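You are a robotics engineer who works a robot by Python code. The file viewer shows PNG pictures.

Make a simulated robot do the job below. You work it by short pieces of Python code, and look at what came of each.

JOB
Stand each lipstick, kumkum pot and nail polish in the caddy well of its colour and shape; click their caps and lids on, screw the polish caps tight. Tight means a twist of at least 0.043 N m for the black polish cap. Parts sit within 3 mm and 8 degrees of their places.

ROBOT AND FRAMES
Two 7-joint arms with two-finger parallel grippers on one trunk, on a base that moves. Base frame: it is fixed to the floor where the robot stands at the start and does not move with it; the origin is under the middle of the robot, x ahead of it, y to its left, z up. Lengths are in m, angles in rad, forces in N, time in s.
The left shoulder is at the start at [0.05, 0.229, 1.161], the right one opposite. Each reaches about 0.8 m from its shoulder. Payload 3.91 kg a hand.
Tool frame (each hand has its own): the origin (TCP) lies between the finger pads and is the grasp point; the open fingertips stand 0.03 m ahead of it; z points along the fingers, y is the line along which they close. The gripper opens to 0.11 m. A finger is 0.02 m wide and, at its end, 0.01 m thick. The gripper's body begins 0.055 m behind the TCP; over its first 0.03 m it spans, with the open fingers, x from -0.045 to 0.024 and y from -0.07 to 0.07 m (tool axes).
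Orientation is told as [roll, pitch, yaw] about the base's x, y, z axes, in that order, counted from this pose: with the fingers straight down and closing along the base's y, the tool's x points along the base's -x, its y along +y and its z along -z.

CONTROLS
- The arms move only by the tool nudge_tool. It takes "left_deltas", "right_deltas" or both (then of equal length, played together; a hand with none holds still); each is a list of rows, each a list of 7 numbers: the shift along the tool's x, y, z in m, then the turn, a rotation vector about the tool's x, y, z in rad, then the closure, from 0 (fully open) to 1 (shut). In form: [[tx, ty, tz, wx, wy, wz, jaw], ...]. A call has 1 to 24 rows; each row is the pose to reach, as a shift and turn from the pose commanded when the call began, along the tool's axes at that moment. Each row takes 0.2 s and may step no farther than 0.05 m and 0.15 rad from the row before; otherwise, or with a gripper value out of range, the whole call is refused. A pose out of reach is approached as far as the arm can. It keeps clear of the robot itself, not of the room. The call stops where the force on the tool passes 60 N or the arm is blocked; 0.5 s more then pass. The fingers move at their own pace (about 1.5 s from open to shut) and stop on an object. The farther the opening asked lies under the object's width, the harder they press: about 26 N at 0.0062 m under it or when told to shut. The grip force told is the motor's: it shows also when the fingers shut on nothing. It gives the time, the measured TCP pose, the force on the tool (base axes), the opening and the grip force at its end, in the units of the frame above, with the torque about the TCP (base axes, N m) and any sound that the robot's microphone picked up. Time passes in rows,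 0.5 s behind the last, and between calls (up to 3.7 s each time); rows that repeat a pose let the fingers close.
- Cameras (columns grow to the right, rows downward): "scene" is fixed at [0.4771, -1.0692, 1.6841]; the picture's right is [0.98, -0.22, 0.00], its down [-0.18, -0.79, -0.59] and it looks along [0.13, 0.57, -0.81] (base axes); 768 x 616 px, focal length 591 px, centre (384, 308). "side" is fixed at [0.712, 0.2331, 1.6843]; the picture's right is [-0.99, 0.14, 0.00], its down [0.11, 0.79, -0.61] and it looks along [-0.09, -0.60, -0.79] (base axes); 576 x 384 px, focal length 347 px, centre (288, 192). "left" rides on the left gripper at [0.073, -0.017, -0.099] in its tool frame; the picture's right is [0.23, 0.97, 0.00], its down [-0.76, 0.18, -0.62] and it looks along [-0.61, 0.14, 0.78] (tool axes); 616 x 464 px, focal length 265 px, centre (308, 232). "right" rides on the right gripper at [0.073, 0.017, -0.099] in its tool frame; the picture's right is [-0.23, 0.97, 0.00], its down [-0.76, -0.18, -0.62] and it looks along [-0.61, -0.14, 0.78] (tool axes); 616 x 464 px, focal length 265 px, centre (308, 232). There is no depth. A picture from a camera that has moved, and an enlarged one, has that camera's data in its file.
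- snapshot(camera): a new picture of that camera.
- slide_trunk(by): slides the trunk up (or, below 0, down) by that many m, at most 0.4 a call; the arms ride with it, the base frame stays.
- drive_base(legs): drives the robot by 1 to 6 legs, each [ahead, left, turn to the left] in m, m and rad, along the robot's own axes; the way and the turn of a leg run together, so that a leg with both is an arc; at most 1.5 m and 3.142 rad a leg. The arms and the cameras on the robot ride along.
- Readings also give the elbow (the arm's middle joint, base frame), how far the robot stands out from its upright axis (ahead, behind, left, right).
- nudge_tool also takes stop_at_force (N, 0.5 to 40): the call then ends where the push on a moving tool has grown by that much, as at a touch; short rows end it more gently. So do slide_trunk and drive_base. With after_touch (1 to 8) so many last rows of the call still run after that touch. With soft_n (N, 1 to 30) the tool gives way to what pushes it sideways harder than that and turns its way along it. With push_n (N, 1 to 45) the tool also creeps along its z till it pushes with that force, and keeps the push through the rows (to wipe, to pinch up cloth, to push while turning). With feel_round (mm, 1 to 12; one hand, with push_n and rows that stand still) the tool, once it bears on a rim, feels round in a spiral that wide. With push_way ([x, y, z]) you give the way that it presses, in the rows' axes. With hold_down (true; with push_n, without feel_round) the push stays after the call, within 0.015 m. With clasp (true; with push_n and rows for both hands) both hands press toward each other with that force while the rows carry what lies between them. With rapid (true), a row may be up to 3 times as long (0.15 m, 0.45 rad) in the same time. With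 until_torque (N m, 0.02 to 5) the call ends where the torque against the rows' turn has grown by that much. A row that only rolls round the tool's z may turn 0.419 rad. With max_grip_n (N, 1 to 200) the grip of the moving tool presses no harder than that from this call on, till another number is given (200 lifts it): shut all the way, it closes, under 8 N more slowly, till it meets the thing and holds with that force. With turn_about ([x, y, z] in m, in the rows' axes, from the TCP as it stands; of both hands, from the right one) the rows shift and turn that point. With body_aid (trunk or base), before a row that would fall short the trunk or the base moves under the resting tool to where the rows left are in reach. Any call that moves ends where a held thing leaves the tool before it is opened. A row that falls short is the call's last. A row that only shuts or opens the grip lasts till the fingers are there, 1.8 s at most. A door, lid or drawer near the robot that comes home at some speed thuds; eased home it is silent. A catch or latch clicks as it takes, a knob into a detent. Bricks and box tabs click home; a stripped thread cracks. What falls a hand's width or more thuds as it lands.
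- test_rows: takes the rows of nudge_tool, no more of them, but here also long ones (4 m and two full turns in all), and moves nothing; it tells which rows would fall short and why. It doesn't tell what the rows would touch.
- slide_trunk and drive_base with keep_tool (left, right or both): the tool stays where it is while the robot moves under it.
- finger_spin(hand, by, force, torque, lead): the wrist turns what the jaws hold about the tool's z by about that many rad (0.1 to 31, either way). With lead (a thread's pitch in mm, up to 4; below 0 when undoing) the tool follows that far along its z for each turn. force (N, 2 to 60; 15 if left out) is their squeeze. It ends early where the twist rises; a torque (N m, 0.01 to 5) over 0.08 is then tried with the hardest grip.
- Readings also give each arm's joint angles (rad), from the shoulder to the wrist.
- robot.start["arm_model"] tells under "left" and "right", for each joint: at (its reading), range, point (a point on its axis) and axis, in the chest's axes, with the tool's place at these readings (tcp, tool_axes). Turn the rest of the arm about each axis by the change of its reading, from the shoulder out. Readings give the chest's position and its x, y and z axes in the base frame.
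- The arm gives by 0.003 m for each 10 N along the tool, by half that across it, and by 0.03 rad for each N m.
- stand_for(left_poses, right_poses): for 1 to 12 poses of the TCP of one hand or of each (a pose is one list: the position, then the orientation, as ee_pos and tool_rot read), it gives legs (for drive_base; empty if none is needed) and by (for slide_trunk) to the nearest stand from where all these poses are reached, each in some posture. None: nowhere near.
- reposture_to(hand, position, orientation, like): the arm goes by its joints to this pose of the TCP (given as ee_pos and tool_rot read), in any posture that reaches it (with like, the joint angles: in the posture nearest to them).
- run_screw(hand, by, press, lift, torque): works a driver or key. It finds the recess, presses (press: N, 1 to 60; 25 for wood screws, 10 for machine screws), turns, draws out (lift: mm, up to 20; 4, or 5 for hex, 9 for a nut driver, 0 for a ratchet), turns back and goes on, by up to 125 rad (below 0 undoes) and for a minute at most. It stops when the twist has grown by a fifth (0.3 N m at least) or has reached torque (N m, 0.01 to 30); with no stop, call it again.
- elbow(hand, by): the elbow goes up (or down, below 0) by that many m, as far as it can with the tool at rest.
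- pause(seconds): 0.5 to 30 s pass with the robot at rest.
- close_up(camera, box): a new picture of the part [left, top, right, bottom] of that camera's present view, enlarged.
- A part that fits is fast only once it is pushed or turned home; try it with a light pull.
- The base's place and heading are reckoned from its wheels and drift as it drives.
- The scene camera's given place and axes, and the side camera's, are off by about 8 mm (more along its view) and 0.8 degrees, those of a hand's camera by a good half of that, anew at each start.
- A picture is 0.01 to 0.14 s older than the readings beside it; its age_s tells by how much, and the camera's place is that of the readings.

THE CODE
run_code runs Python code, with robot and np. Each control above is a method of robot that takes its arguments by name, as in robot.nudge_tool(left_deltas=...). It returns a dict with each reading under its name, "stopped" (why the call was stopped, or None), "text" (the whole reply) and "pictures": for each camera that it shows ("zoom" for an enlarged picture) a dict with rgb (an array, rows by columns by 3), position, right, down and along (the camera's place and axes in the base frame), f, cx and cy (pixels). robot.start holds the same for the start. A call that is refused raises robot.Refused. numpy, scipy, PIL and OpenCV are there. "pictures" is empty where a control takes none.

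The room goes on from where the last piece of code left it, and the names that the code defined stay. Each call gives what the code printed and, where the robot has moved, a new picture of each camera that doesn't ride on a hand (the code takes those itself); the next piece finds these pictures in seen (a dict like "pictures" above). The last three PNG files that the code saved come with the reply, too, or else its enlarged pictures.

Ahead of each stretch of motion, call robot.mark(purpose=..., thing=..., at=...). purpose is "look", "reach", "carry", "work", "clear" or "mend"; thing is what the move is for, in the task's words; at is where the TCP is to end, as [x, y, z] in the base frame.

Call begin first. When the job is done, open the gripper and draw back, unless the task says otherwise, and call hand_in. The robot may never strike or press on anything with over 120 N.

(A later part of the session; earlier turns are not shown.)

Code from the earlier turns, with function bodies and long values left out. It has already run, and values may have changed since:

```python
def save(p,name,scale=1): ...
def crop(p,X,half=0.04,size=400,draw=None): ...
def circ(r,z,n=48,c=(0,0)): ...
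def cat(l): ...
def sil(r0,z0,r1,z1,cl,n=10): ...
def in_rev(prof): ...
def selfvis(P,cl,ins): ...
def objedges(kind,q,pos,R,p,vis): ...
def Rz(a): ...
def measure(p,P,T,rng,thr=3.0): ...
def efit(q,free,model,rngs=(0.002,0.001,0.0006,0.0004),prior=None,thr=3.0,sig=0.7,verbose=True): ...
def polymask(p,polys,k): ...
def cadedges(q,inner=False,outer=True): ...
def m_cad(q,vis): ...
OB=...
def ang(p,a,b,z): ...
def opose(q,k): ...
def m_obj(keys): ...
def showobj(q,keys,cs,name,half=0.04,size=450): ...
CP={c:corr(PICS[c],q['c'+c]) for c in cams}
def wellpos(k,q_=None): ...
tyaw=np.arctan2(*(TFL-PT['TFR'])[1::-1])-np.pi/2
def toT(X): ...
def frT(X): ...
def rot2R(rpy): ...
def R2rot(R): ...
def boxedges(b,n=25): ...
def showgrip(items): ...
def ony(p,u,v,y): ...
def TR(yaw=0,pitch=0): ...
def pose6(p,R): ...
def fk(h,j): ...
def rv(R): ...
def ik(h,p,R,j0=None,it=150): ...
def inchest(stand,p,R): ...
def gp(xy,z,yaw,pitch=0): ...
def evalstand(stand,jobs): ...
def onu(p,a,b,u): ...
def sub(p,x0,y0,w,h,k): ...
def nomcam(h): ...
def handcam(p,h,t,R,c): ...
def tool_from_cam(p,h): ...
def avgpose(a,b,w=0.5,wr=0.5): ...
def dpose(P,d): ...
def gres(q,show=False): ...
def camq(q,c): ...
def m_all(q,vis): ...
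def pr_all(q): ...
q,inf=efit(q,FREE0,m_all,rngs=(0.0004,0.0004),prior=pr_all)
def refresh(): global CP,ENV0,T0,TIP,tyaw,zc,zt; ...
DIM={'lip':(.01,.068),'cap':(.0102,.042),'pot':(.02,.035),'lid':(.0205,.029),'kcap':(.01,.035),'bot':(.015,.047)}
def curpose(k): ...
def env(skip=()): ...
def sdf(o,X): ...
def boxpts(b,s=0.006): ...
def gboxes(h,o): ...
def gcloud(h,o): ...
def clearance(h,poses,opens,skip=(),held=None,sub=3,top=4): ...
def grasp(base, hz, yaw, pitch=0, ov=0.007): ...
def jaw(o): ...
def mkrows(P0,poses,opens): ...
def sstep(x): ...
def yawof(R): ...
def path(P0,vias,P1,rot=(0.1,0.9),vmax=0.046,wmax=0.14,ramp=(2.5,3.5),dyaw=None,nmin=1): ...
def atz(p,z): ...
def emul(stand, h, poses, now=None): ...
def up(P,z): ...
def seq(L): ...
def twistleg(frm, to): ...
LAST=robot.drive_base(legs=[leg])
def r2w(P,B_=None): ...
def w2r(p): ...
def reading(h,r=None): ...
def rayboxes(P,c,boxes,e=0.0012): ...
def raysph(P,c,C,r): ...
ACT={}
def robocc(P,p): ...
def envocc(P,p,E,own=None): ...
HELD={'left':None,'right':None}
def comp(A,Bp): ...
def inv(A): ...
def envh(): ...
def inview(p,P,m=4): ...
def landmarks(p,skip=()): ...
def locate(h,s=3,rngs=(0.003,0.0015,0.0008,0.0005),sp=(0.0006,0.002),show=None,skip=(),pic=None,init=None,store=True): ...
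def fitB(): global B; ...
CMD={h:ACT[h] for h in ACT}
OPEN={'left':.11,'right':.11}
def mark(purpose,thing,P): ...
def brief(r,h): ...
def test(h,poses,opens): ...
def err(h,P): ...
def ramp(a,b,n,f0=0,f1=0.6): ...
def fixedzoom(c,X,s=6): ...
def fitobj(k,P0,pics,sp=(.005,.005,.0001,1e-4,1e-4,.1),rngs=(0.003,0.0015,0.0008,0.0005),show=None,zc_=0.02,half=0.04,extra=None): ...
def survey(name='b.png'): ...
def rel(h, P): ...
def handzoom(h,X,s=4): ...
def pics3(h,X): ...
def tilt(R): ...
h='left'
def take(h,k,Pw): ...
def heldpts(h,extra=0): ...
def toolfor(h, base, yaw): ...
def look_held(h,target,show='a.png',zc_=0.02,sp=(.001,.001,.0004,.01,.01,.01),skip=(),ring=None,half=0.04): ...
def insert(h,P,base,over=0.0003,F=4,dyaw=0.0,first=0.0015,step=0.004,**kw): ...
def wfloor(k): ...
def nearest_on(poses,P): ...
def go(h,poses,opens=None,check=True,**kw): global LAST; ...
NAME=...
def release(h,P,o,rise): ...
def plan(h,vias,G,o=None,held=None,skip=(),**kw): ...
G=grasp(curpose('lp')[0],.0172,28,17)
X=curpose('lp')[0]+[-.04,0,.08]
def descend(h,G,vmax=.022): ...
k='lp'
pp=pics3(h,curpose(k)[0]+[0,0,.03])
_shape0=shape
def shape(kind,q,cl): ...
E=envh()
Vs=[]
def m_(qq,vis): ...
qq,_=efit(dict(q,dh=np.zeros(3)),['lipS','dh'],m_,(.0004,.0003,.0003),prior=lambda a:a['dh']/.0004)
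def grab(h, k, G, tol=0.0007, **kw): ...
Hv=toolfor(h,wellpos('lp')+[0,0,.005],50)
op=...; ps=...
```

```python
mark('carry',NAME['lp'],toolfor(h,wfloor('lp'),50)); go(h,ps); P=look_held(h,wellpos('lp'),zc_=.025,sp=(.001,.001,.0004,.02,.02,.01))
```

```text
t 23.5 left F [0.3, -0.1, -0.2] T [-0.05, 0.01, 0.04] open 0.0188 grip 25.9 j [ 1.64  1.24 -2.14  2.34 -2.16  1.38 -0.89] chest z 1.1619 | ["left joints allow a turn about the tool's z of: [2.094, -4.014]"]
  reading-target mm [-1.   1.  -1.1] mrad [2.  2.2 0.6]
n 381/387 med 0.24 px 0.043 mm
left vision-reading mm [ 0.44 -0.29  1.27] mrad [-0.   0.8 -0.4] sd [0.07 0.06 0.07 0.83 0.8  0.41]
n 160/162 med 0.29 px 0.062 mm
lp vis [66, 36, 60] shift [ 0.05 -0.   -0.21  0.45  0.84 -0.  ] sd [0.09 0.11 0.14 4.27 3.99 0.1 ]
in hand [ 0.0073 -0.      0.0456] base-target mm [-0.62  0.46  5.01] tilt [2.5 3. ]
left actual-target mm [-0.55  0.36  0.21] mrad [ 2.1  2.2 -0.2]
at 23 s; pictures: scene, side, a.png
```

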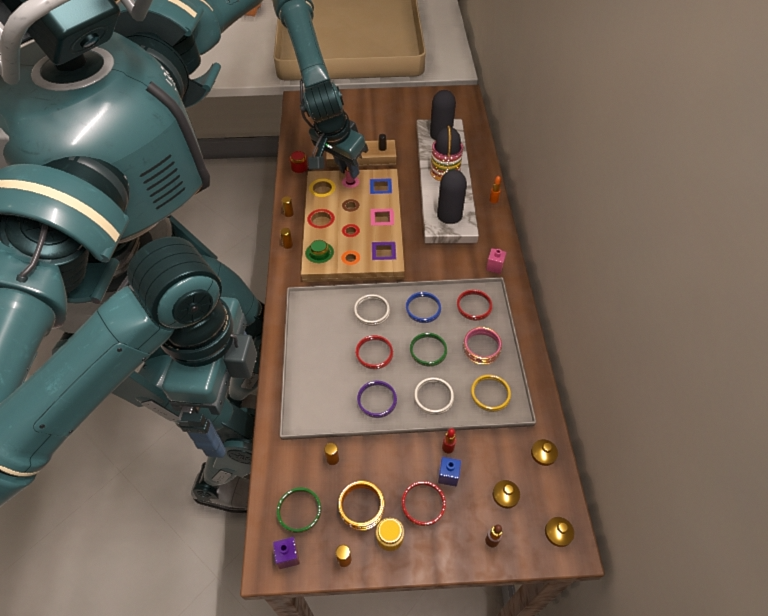

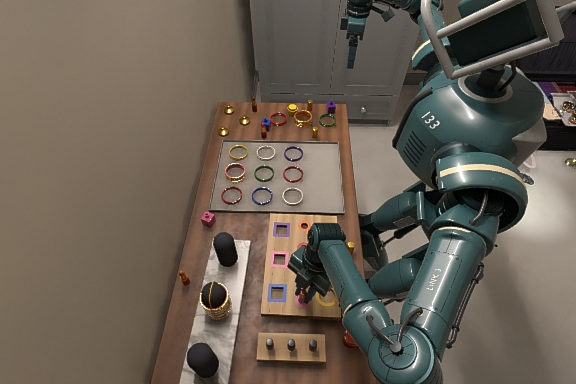

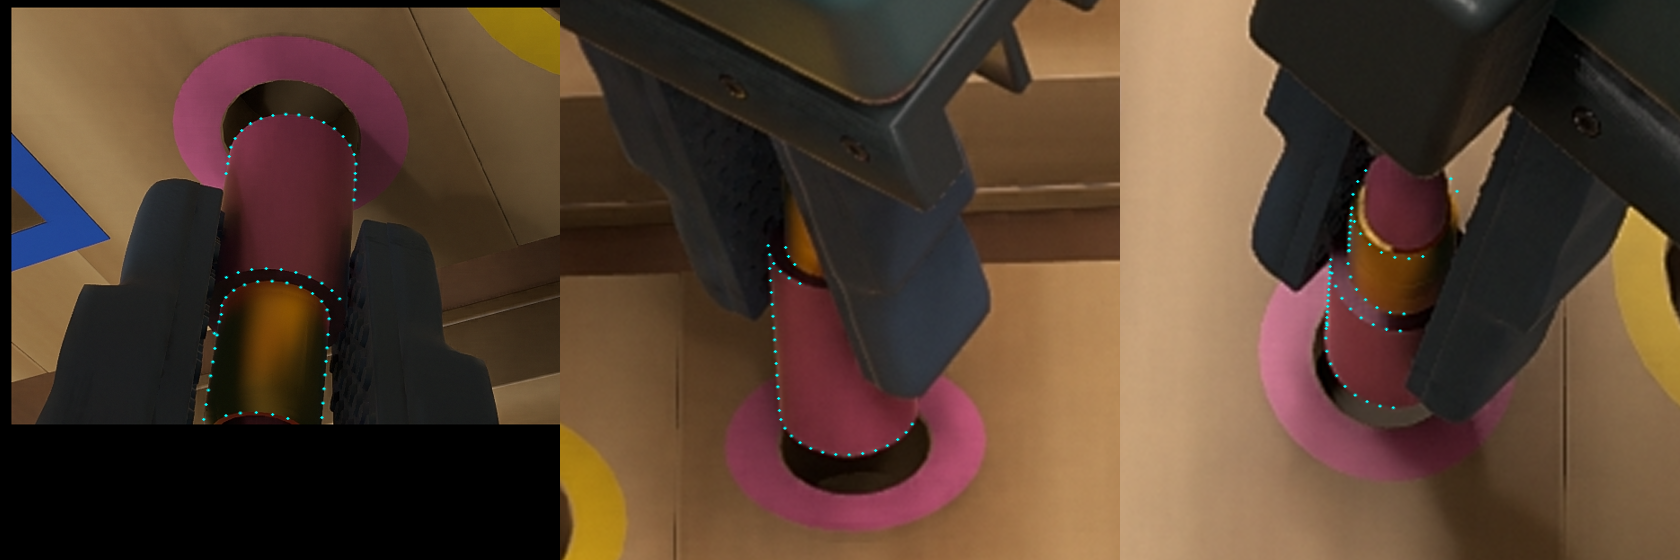

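```python
r=insert(h,P,wfloor('lp'),over=0.0); P=look_held(h,wellpos('lp'),zc_=.025,sp=(.001,.001,.0004,.02,.02,.01))
```

```text
t 25.1 left F [0.1, -0.3, 0.0] T [0.02, -0.01, 0.0] open 0.0188 grip 25.4 j [ 1.59  1.21 -2.16  2.3  -2.21  1.34 -0.86] chest z 1.1619 | ["left joints allow a turn about the tool's z of: [2.269, -4.014]"]
  reading-target mm [-0.6  1.1  0.5] mrad [2.  2.2 3.6]
n 354/356 med 0.27 px 0.047 mm
left vision-reading mm [ 0.64 -0.89  0.21] mrad [ 1.1  1.1 -1.4] sd [0.06 0.05 0.06 0.83 0.82 0.43]
n 102/106 med 0.35 px 0.093 mm
lp vis [44, 16, 46] shift [ 0.02  0.    0.   -0.42  0.58  0.  ] sd [ 0.15  0.22  0.17 11.49  9.73  0.1 ]
in hand [ 0.0073 -0.      0.0456] base-target mm [  0.38  -0.37 -14.44] tilt [3.2 4.5]
left actual-target mm [-0.13 -0.06  0.68] mrad [3.2 3.1 0.5]
at 25 s; pictures: scene, side, a.png
```

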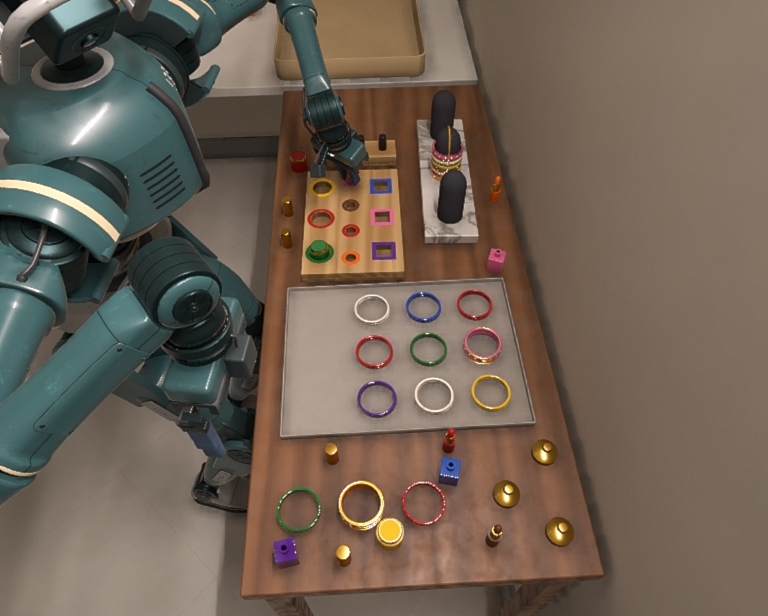

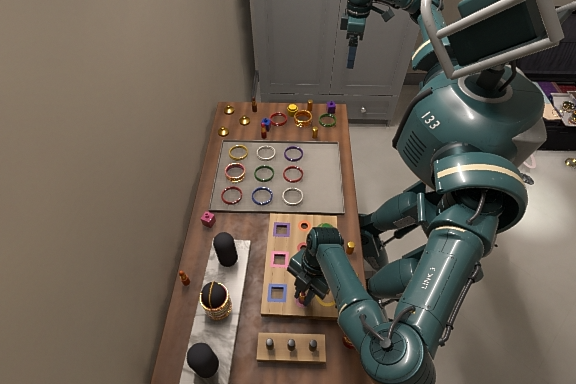

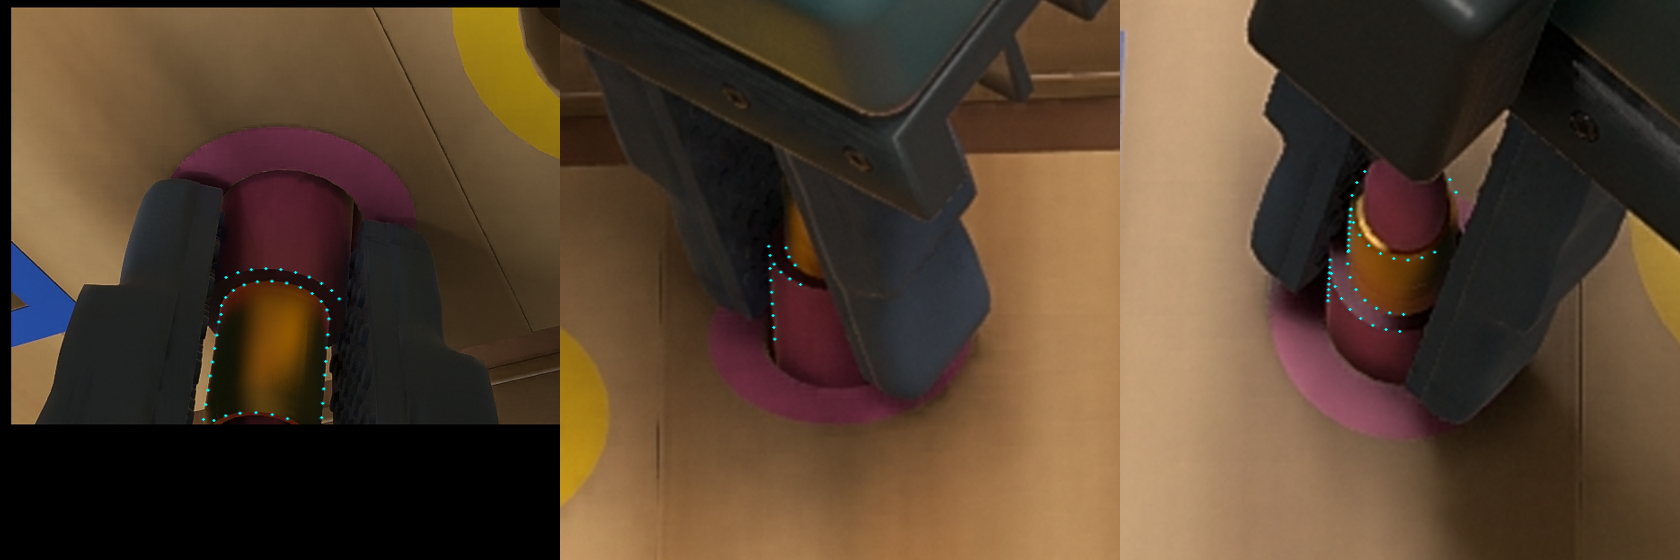

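```python
def insert(h,P,base,over=0.0003,F=4,dyaw=0.0,first=0.0015,step=0.004,gain=0.72,**kw):
    d=np.asarray(base)-P[0]; dz=d[2]-over; R=Rz(dyaw)@CMD[h][1]
    m=np.linalg.norm(d[:2]); g=1-(1-gain)*min(m,.001)/max(m,1e-9)
    n=int(np.ceil((-dz-first-0.004)/step)); zs=np.r_[-first,np.linspace(-first-.0025,dz+.0015,n+1),dz]
    return go(h,[(CMD[h][0]+[g*d[0],g*d[1],z],R) for z in zs],stop_at_force=F,**kw)
print(fitB())
release(h,(atz(P[0],wfloor('lp')[2]),np.eye(3)),.034,.06)
G=grasp(curpose('lo')[0],.0175,-11,17); Hv=(G[0]+Rz(tyaw)@[-.002,0,.06],G[1])
ps,op,c=plan(h,[atz(CMD[h][0],.94),frT([.30,.79,.99]),frT([.45,.775,1.0]),atz(Hv[0],.95)],Hv,.034,rot=(.05,.7),ramp=(2,6))
print(test(h,ps+[G],.034)); print(clearance(h,[Hv,G],.034,sub=10))
```

```text
[-0.002   0.002   0.0006  0.0006 -0.0001 -0.0014]
t 26.7 left F [-0.1, -1.3, -0.5] T [0.0, 0.0, 0.02] open 0.0335 grip 0.2 j [ 1.71  1.28 -2.06  2.39 -2.05  1.48 -0.94] chest z 1.1619 | ["left joints allow a turn about the tool's z of: [2.094, -4.014]"]
  reading-target mm [-0.2  0.6  0.7] mrad [0.9 3.9 0.4]
15 [(0.0122, 'lp', 'tip1', 0.0), (0.013, 'lo', 'tip1', 15.0), (0.0285, 'wall', 'conn', 14.0), (0.04, 'post1', 'body', 15.0), (0.0485, 'post2', 'tip1', 8.0)]
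every row is in reach
[(0.0067, 'lo', 'tip1', 0.2), (0.0173, 'table', 'tip1', 1.0), (0.021, 'post1', 'body', 1.0), (0.0231, 'stack', 'cam', 1.0)]
at 27 s; pictures: scene, side
```

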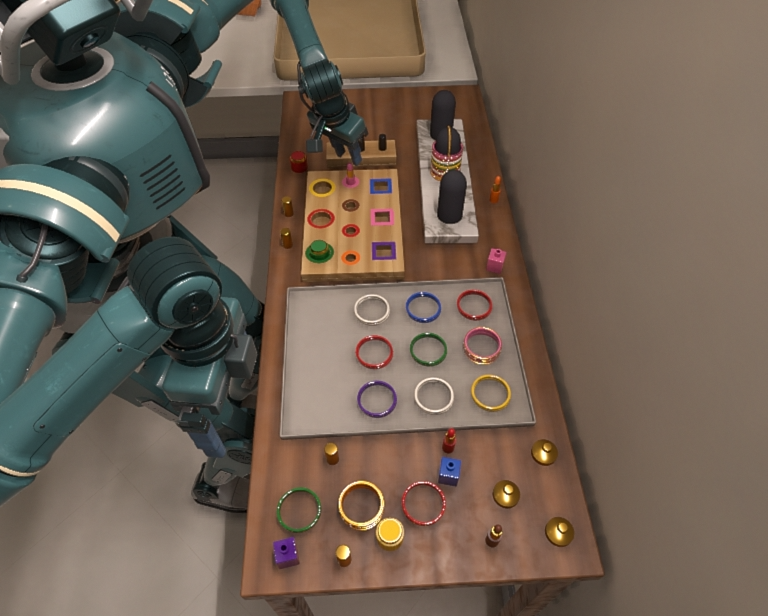

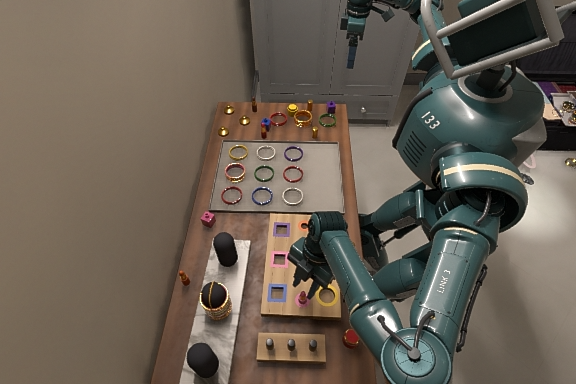

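```python
k='lo'
ps,op,c=plan(h,[atz(CMD[h][0],.94),frT([.30,.79,.985]),frT([.45,.775,.995]),atz(G[0],.96),atz(G[0],.89)],G,.038,rot=(.05,.6),ramp=(2,8))
mark('reach',NAME[k],G); go(h,ps,op); locate(h,show='a.png'); err(h,G)
```

```text
18 [(0.009, 'lo', 'tip1', 14.0), (0.0122, 'lp', 'tip1', 0.0), (0.0173, 'table', 'tip1', 18.0), (0.021, 'post1', 'body', 18.0), (0.0231, 'stack', 'cam', 18.0)]
t 30.7 left F [-1.0, 0.2, 0.3] T [-0.01, -0.04, -0.01] open 0.0366 grip 0.1 j [ 1.44  0.62 -1.88  0.95 -1.53  0.91 -2.81] chest z 1.1621 | ["left joints allow a turn about the tool's z of: [0.175, -5.76]"]
  reading-target mm [-0.1 -0.  -0.8] mrad [ 0.3  1.8 -0. ]
n 100/108 med 0.30 px 0.053 mm
left vision-reading mm [ 0.18 -0.09  0.58] mrad [-0.  -0.2 -0. ] sd [0.28 0.09 0.25 1.73 1.89 2.  ]
left actual-target mm [-0.07 -0.2   0.42] mrad [ 0.1 -0.6 -0.9]
at 31 s; pictures: scene, side, a.png
```

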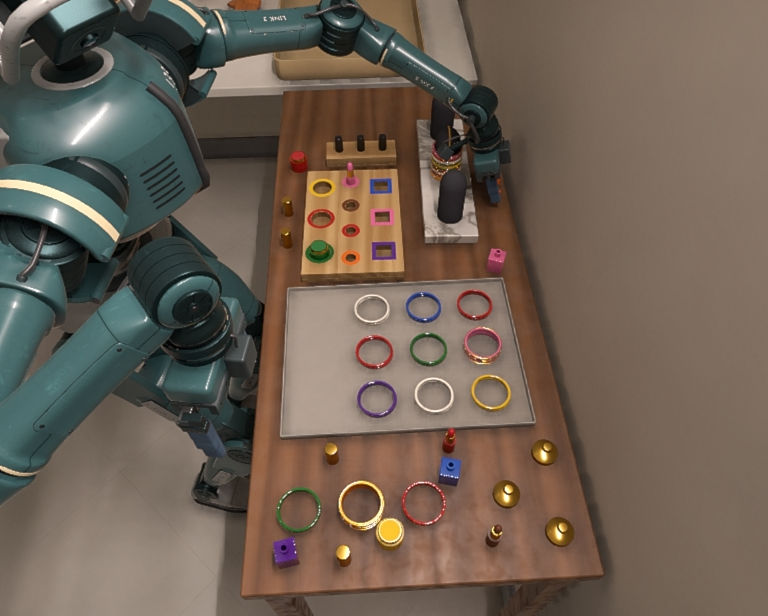

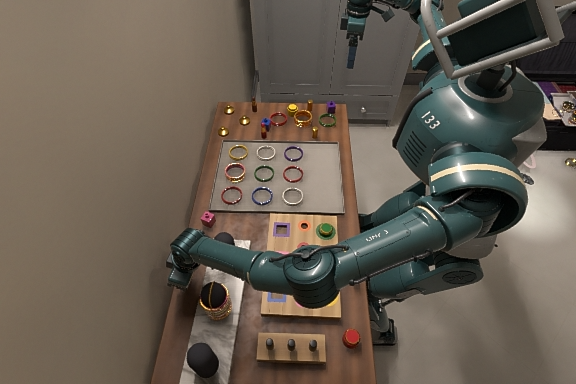

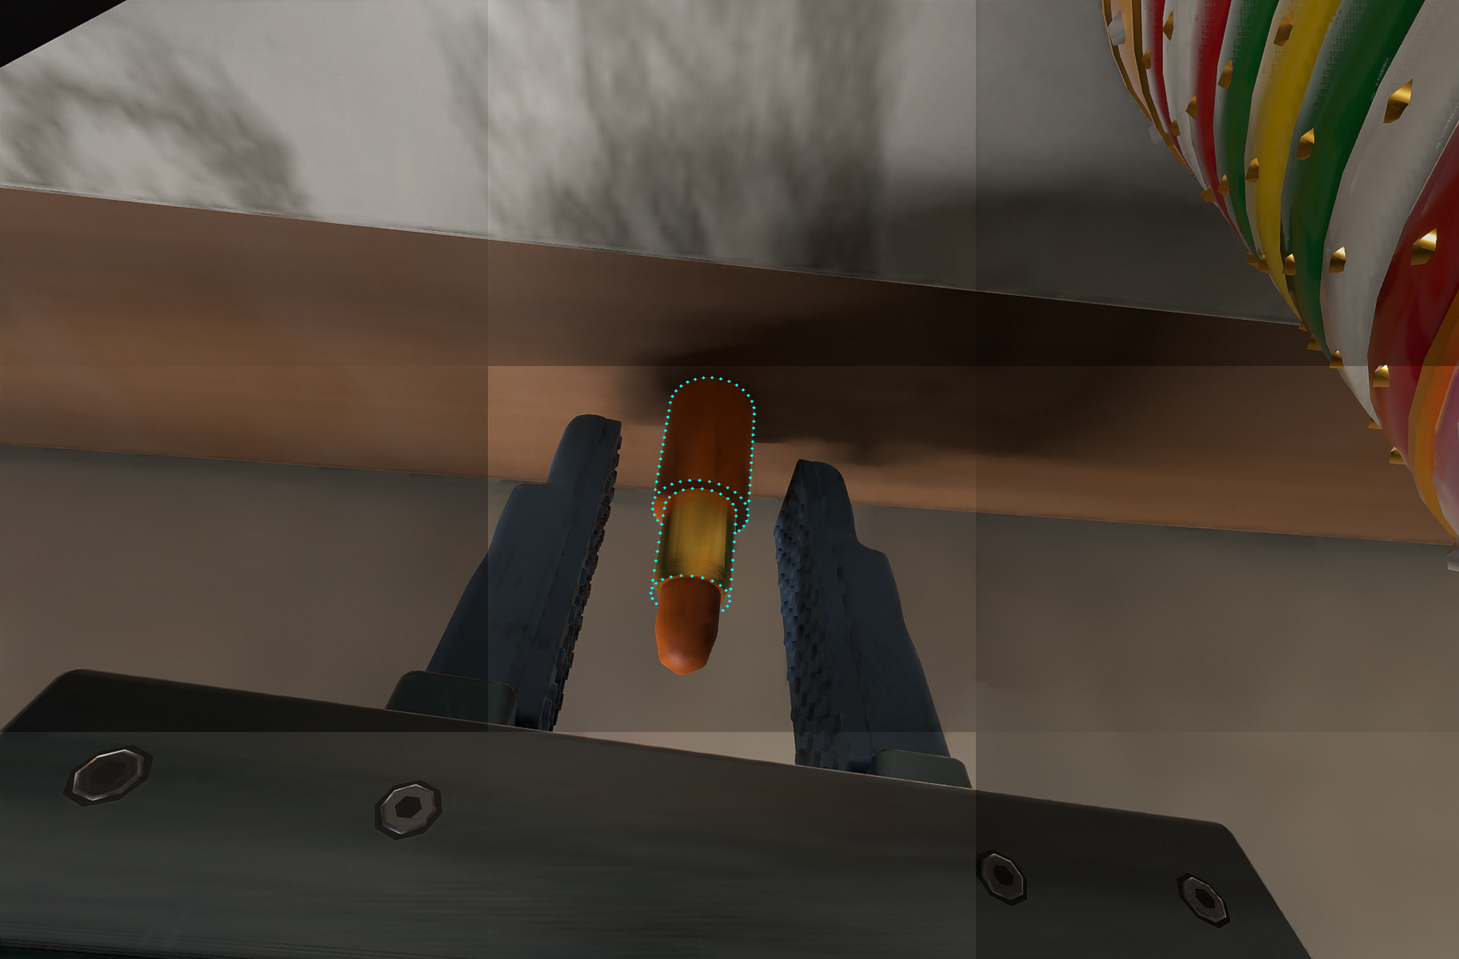

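```python
grab(h,k,G)
Hv=toolfor(h,wellpos('lo')+[0,0,.005],50)
ps,op,c=plan(h,[atz(CMD[h][0],.89),atz(CMD[h][0],.97),frT([.44,.745,1.02]),frT([.30,.67,1.01]),atz(Hv[0],.94),atz(Hv[0],.885)],Hv,held=heldpts(h),skip=('table',),rot=(.33,.88),ramp=(5,5.5))
assert c[0][0]>.004 and c[1][0]>.012
mark('carry',NAME[k],toolfor(h,wfloor('lo'),50)); go(h,ps); P=look_held(h,wellpos('lo'),zc_=.025,sp=(.001,.001,.0004,.02,.02,.01))
```

```text
t 31.4 left F [0.0, 0.2, 0.1] T [0.03, -0.01, -0.01] open 0.0185 grip 26.0 j [ 1.44  0.62 -1.88  0.95 -1.53  0.91 -2.81] chest z 1.1621 | ["left joints allow a turn about the tool's z of: [0.175, -5.76]"]
  reading-target mm [-0.1 -0.  -0.9] mrad [ 0.3  1.8 -0. ]
20 [(0.005, 'caddy', 'held', 20.0), (0.021, 'post1', 'body', 0.0), (0.0231, 'stack', 'cam', 0.0), (0.0232, 'gpot', 'tip1', 20.0), (0.0246, 'post2', 'cam', 0.0)]
t 35.8 left F [-0.9, 0.1, -0.4] T [0.0, -0.01, 0.03] open 0.0185 grip 25.9 j [ 1.64  0.35 -2.06  2.06 -1.85  1.41 -0.36] chest z 1.1624 | ["left joints allow a turn about the tool's z of: [2.618, -3.665]"]
  reading-target mm [-1.2  0.1 -0.7] mrad [3.2 3.7 3.1]
n 753/767 med 0.26 px 0.067 mm
left vision-reading mm [0.74 0.53 0.86] mrad [-0.7  1.1 -1.2] sd [0.05 0.06 0.07 0.34 0.37 0.26]
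n 91/94 med 0.35 px 0.061 mm
lo vis [63, 31, 0] shift [-0.17 -0.09  0.13 -2.14  1.01  0.  ] sd [0.16 0.19 0.25 4.82 4.84 0.1 ]
in hand [0.0079 0.     0.0461] base-target mm [-0.23  0.2   5.55] tilt [-0.7  5.2]
left actual-target mm [0.17 0.26 0.44] mrad [1.4 4.2 2.5]
at 36 s; pictures: scene, side, a.png
```

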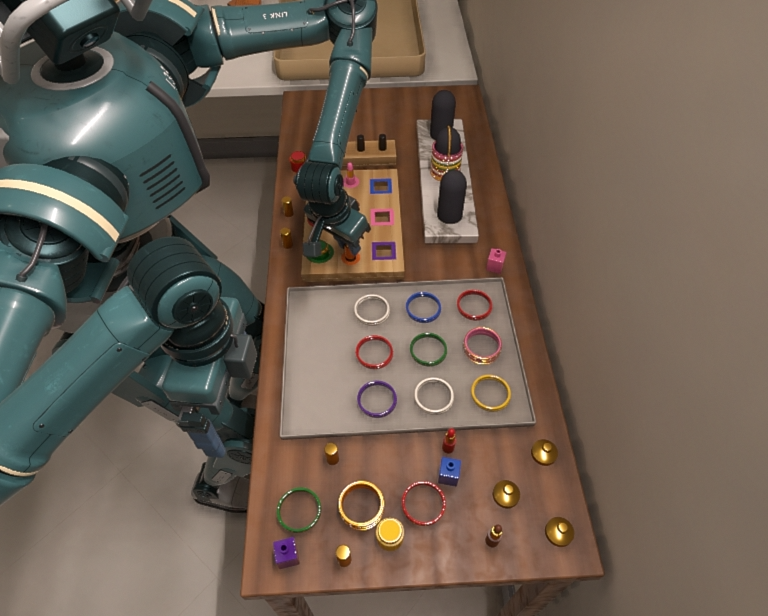

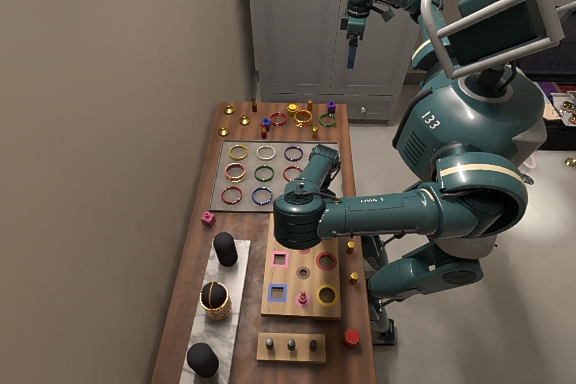

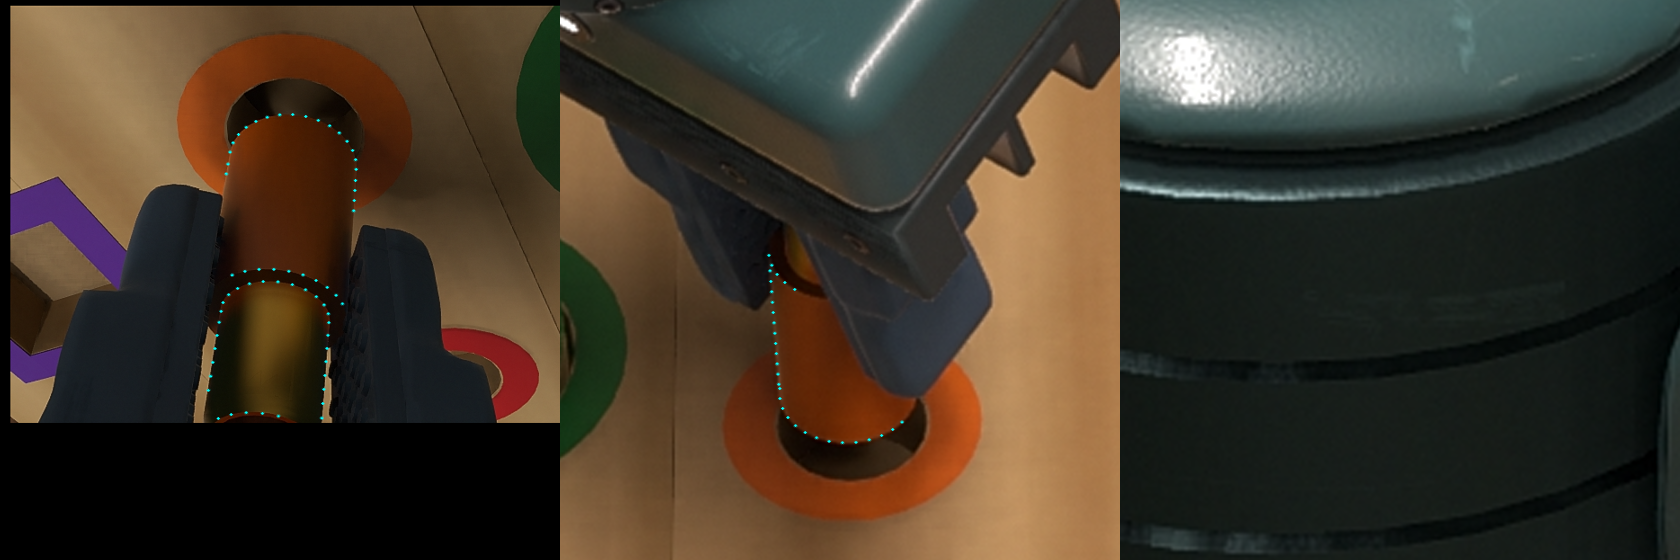

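```python
r=insert(h,P,wfloor('lo'),over=0.0002,gain=1.0); P=look_held(h,wellpos('lo'),zc_=.025,sp=(.001,.001,.0004,.02,.02,.01))
```

```text
t 37.6 left F [-0.2, 0.0, -0.5] T [-0.02, 0.04, 0.03] open 0.0185 grip 25.9 j [ 1.6   0.34 -2.08  2.03 -1.89  1.39 -0.35] chest z 1.1624 | ["left joints allow a turn about the tool's z of: [2.618, -3.665]"]
  reading-target mm [-0.8  0.9  0.8] mrad [2.7 5.8 3.4]
n 581/593 med 0.24 px 0.055 mm
left vision-reading mm [ 0.59  0.3  -0.12] mrad [-0.7  0.6  0.7] sd [0.05 0.08 0.07 0.37 0.49 0.31]
n 52/54 med 0.37 px 0.061 mm
lo vis [42, 12, 0] shift [-0.12 -0.03  0.1   3.23  2.74 -0.  ] sd [ 0.2   0.29  0.3  12.09 11.64  0.1 ]
in hand [0.008  0.0002 0.046 ] base-target mm [ -0.37   0.67 -14.9 ] tilt [2.6 9.1]
left actual-target mm [0.04 0.87 0.54] mrad [1.5 5.3 2.9]
at 38 s; pictures: scene, side, a.png
```

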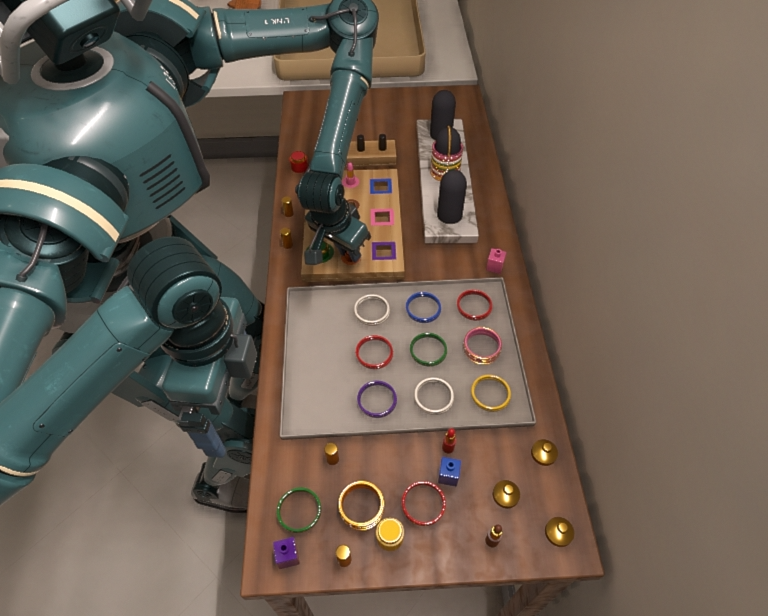

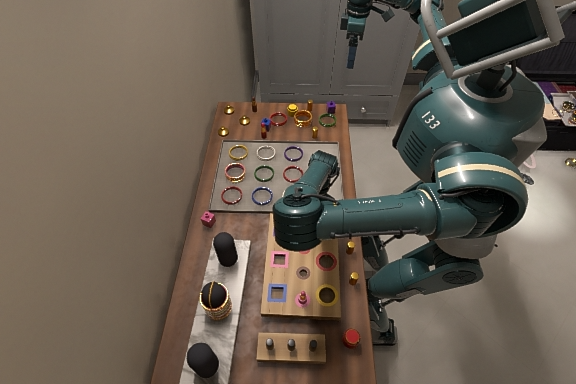

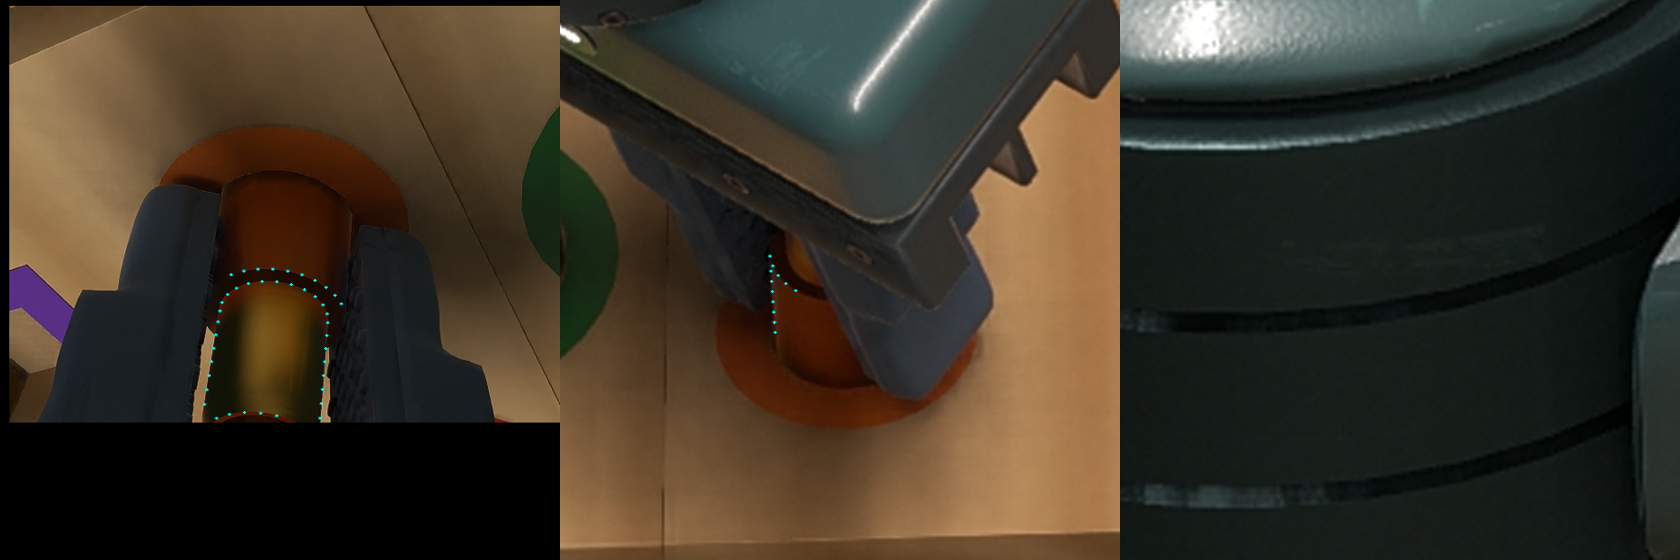

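```python
release(h,(atz(P[0],wfloor('lo')[2]),np.eye(3)),.034,.06)
k='pink'; yw=np.degrees(q[k][2]-tyaw); G=grasp(curpose(k)[0],.018,yw,15); cyaw=np.degrees(q['cad'][3]-tyaw); print(yw,cyaw)
ps,op,c=plan(h,[atz(CMD[h][0],.925)+[.02,0,0],frT([.33,.575,.94]),atz(G[0],.92),atz(G[0],.87)],G,.048,rot=(.03,.75),ramp=(2,5))
print(test(h,ps,op))
a=grasp(curpose('rpot')[0],.0175,45);b=grasp(wfloor('r'),.0175,45); w=grasp(wfloor('pink'),.018,cyaw,15)
print(test(h,[up(G,.08),G,up(G,.1),up(w,.08),w,up(w,.08),up(a,.08),a,up(a,.06),up(b,.05),b],.05))
```

```text
t 39.3 left F [0.0, 0.1, 0.3] T [0.0, -0.01, -0.01] open 0.0336 grip 0.1 j [ 1.71  0.38 -1.99  2.11 -1.76  1.47 -0.38] chest z 1.1623 | ["left joints allow a turn about the tool's z of: [2.618, -3.491]"]
  reading-target mm [ 0.2 -0.5  2. ] mrad [-1.3 -2.8  1.7]
-22.017206886657267 -0.9594969811342517
15 [(0.0082, 'tray', 'tip-1', 15.0), (0.009, 'pink', 'tip1', 15.0), (0.0119, 'lo', 'tip1', 0.0), (0.0178, 'table', 'tip1', 15.0), (0.0371, 'slab', 'fing1', 15.0)]
every row is in reach
left hand would fall short: row 10 (row 10: joint 4 at its end (1 is at the shoulder); short by 0.181 m and 0.0 rad; another posture of the arm reaches the last pose; with body_aid the robot looks for a place from which the rows are in reach)
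at 39 s; pictures: scene, side
```

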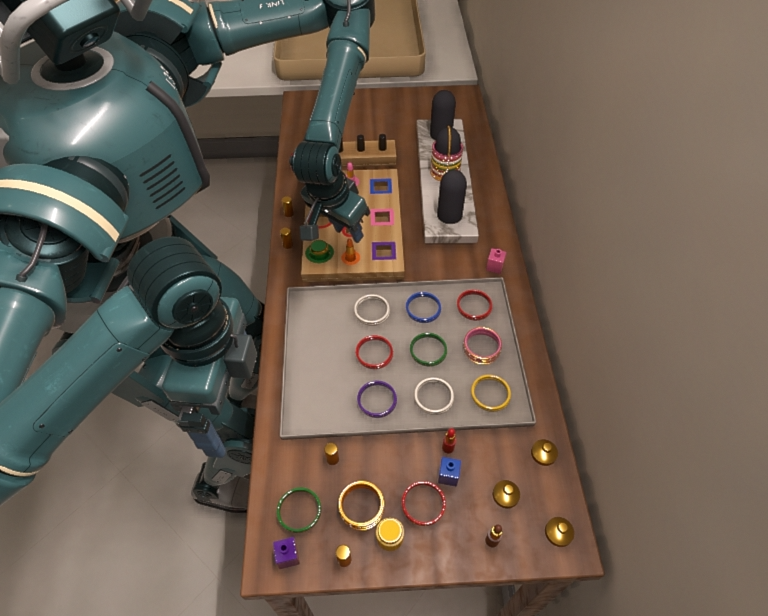

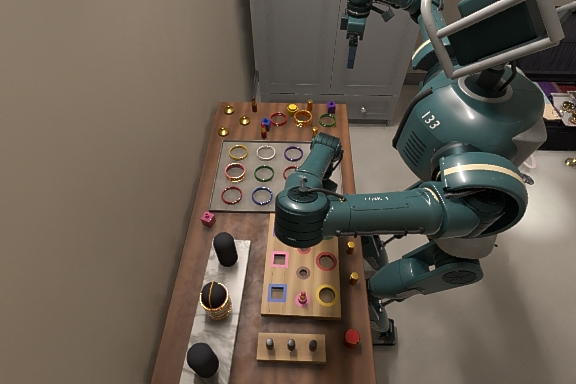

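```python
mark('reach',NAME[k],G); go(h,ps,op); locate(h); err(h,G)
pp=pics3(h,curpose(k)[0]+[0,0,.025]); Pn=fitobj(k,curpose(k),pp,sp=(.002,.002,.0001,.001,.001,.02),rngs=(.001,.0006,.0004),show='b.png',zc_=.025)
```

```text
t 42.7 left F [0.0, -0.1, -0.4] T [0.03, 0.01, 0.02] open 0.0475 grip 0.1 j [ 1.43  0.27 -1.86  0.91 -1.6   0.99 -2.68] chest z 1.1624 | ["left joints allow a turn about the tool's z of: [0.175, -5.585]"]
  reading-target mm [ 1.   0.4 -0.5] mrad [-1.7 -0.1  0. ]
n 121/122 med 0.40 px 0.063 mm
left vision-reading mm [-0.41 -0.87  0.22] mrad [ 0.6  0.6 -0. ] sd [0.21 0.11 0.19 1.77 1.86 1.92]
left actual-target mm [ 0.14 -0.1   0.22] mrad [-0.2 -1.3  0.7]
n 236/238 med 0.52 px 0.097 mm
pink vis [122, 71, 45] shift [ 0.08 -0.05 -0.03 -0.19 -0.14 -1.71] sd [0.08 0.06 0.07 0.97 0.97 5.35]
at 43 s; pictures: scene, side, b.png
```

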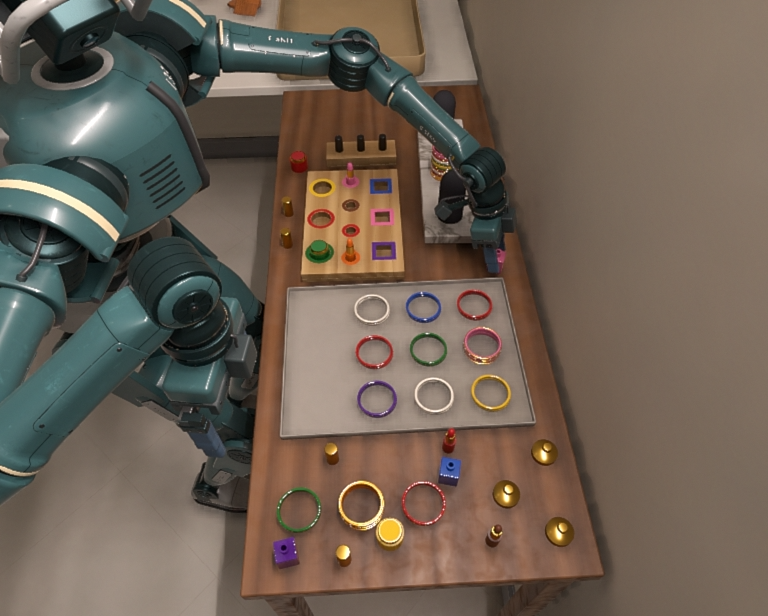

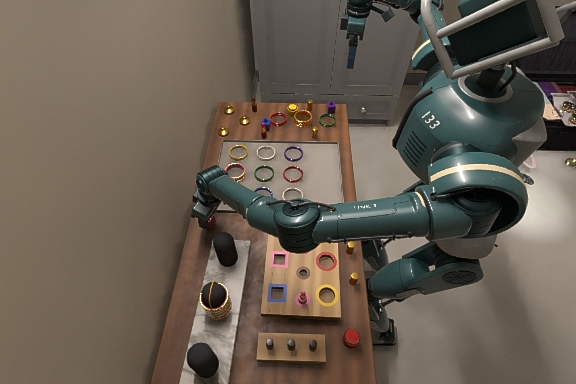

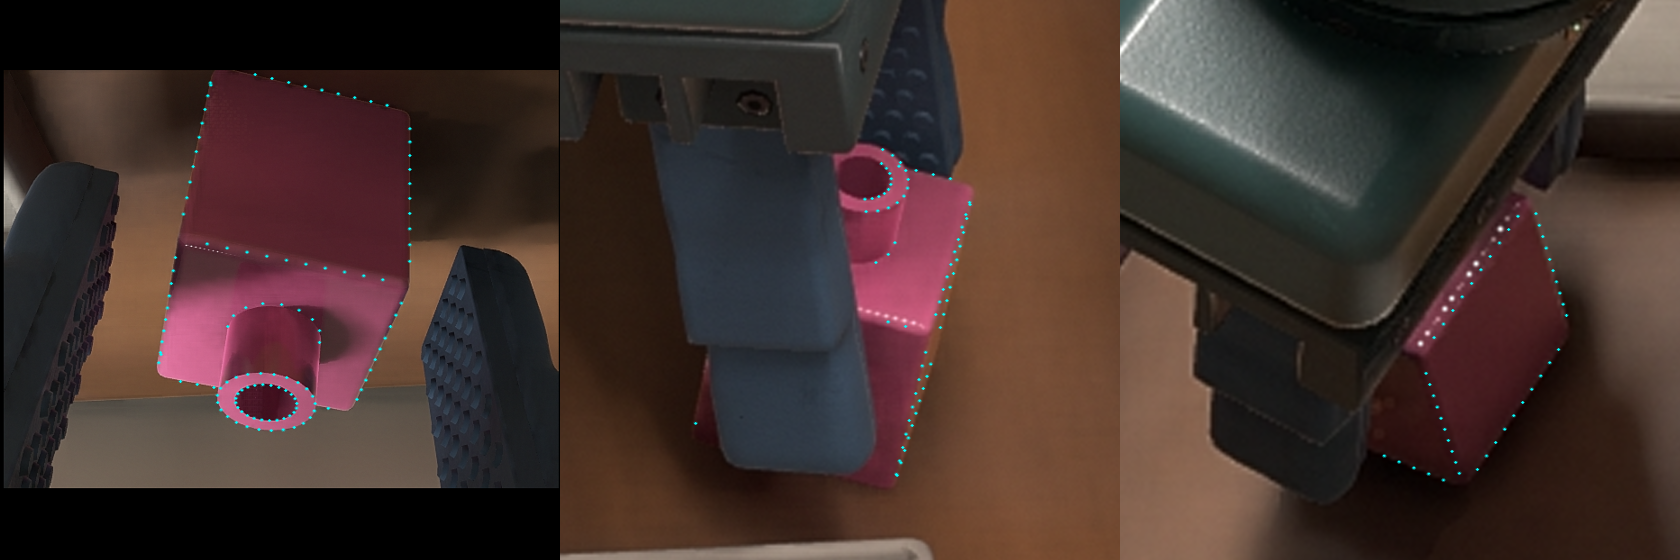

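```python
grab(h,k,G)
Hv=toolfor(h,wellpos('pink')+[0,0,.005],cyaw)
ps,op,c=plan(h,[atz(CMD[h][0],.86),atz(CMD[h][0],.915),frT([.29,.585,.93]),atz(Hv[0],.925),atz(Hv[0],.885)],Hv,held=heldpts(h),skip=('table',),rot=(.15,.8),ramp=(3,5))
assert c[0][0]>.004 and c[1][0]>.012
mark('carry',NAME[k],toolfor(h,wfloor('pink'),cyaw)); go(h,ps); P=look_held(h,wellpos('pink'),zc_=.02,sp=(.001,.001,.0004,.02,.02,.01))
def yawerr(P): return (np.arctan2(P[1][1,0],P[1][0,0])-q['cad'][3]+np.pi/4)%(np.pi/2)-np.pi/4
print(yawerr(P))
```

```text
t 43.5 left F [-0.5, 0.8, -0.1] T [-0.02, 0.0, 0.02] open 0.0296 grip 25.9 j [ 1.43  0.27 -1.86  0.91 -1.6   0.99 -2.68] chest z 1.1624 | ["left joints allow a turn about the tool's z of: [0.175, -5.585]"]
  reading-target mm [ 1.1  0.6 -0.3] mrad [-0.1 -1.1  0.6]
13 [(0.005, 'caddy', 'held', 13.0), (0.0132, 'tray', 'tip-1', 0.0), (0.0398, 'slab', 'fing1', 0.0), (0.0498, 'wall', 'conn', 0.0), (0.05, 'post1', 'body', 0.0)]
t 46.4 left F [-0.3, 0.6, 0.4] T [0.0, 0.01, 0.0] open 0.0296 grip 25.7 j [ 1.67  0.92 -2.12  2.15 -2.08  1.12 -1.62] chest z 1.1636 | ["left joints allow a turn about the tool's z of: [1.571, -4.887]"]
  reading-target mm [ 0.7 -0.2 -0.7] mrad [2.5 2.6 2.5]
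n 267/272 med 0.38 px 0.061 mm
left vision-reading mm [ 0.09 -0.57  0.99] mrad [ 0.2 -0.6 -1.4] sd [0.07 0.07 0.06 0.64 1.17 0.42]
n 171/172 med 0.60 px 0.096 mm
pink vis [97, 51, 24] shift [ 0.23 -0.08 -0.19 -0.82  1.22  1.72] sd [0.12 0.09 0.13 4.37 4.68 6.86]
in hand [ 0.0069 -0.0001  0.0468] base-target mm [ 0.29 -1.31  5.16] tilt [1.4 2.1]
left actual-target mm [ 0.12 -1.33  0.36] mrad [2.3 0.9 0.7]
0.001767254625554382
at 46 s; pictures: scene, side, a.png
```

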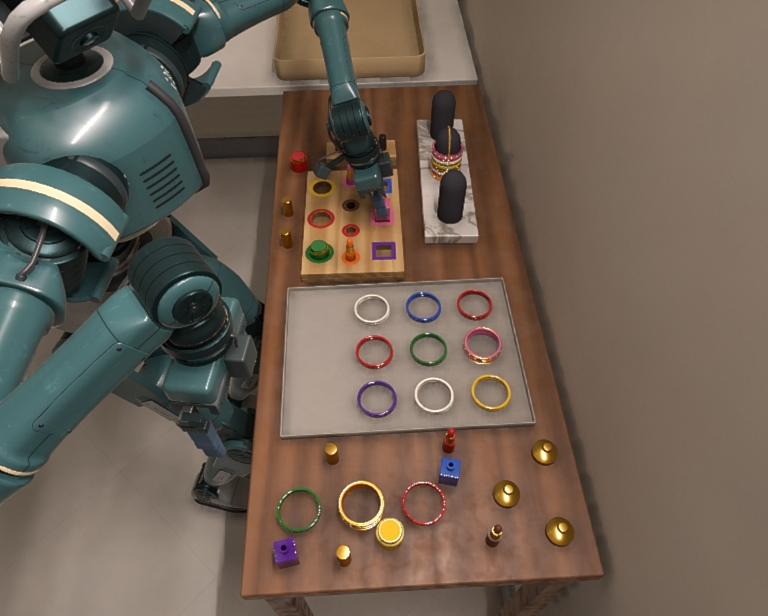

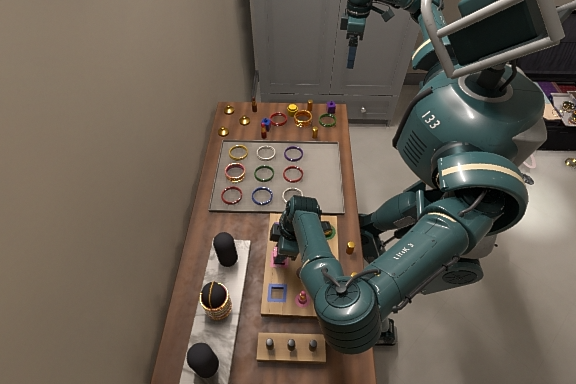

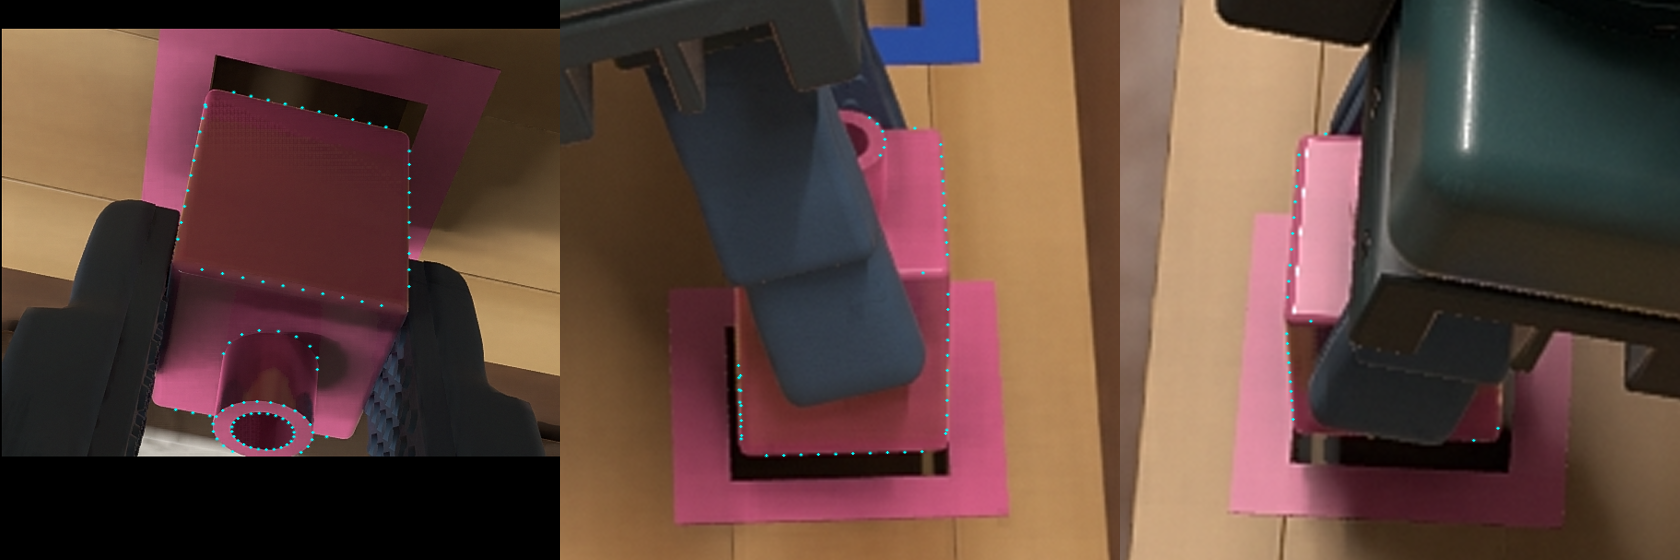

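```python
r=insert(h,P,wfloor('pink'),over=0.0002); P=look_held(h,wellpos('pink'),zc_=.025,sp=(.001,.001,.0004,.02,.02,.01)); print(yawerr(P))
```

```text
t 48.1 left F [0.1, 1.2, 0.6] T [-0.01, -0.02, -0.03] open 0.0296 grip 25.9 j [ 1.62  0.91 -2.13  2.12 -2.13  1.09 -1.61] chest z 1.1636 | ["left joints allow a turn about the tool's z of: [1.571, -4.887]"]
  reading-target mm [-0.2  0.  -0. ] mrad [2.1 0.6 0.5]
n 226/229 med 0.43 px 0.067 mm
left vision-reading mm [1.03 0.27 0.42] mrad [0.7 0.  0.2] sd [0.06 0.06 0.06 0.6  1.19 0.48]
n 118/122 med 0.59 px 0.089 mm
pink vis [78, 26, 18] shift [-0.03 -0.05 -0.06 -2.22  0.78  0.79] sd [0.17 0.13 0.15 6.81 7.79 7.99]
in hand [ 0.007  -0.0002  0.0468] base-target mm [  0.7    0.13 -14.74] tilt [-1.3  1.2]
left actual-target mm [ 0.74 -0.79  0.76] mrad [ 1.8 -0.8 -0.5]
0.001301864902581662
at 48 s; pictures: scene, side, a.png
```

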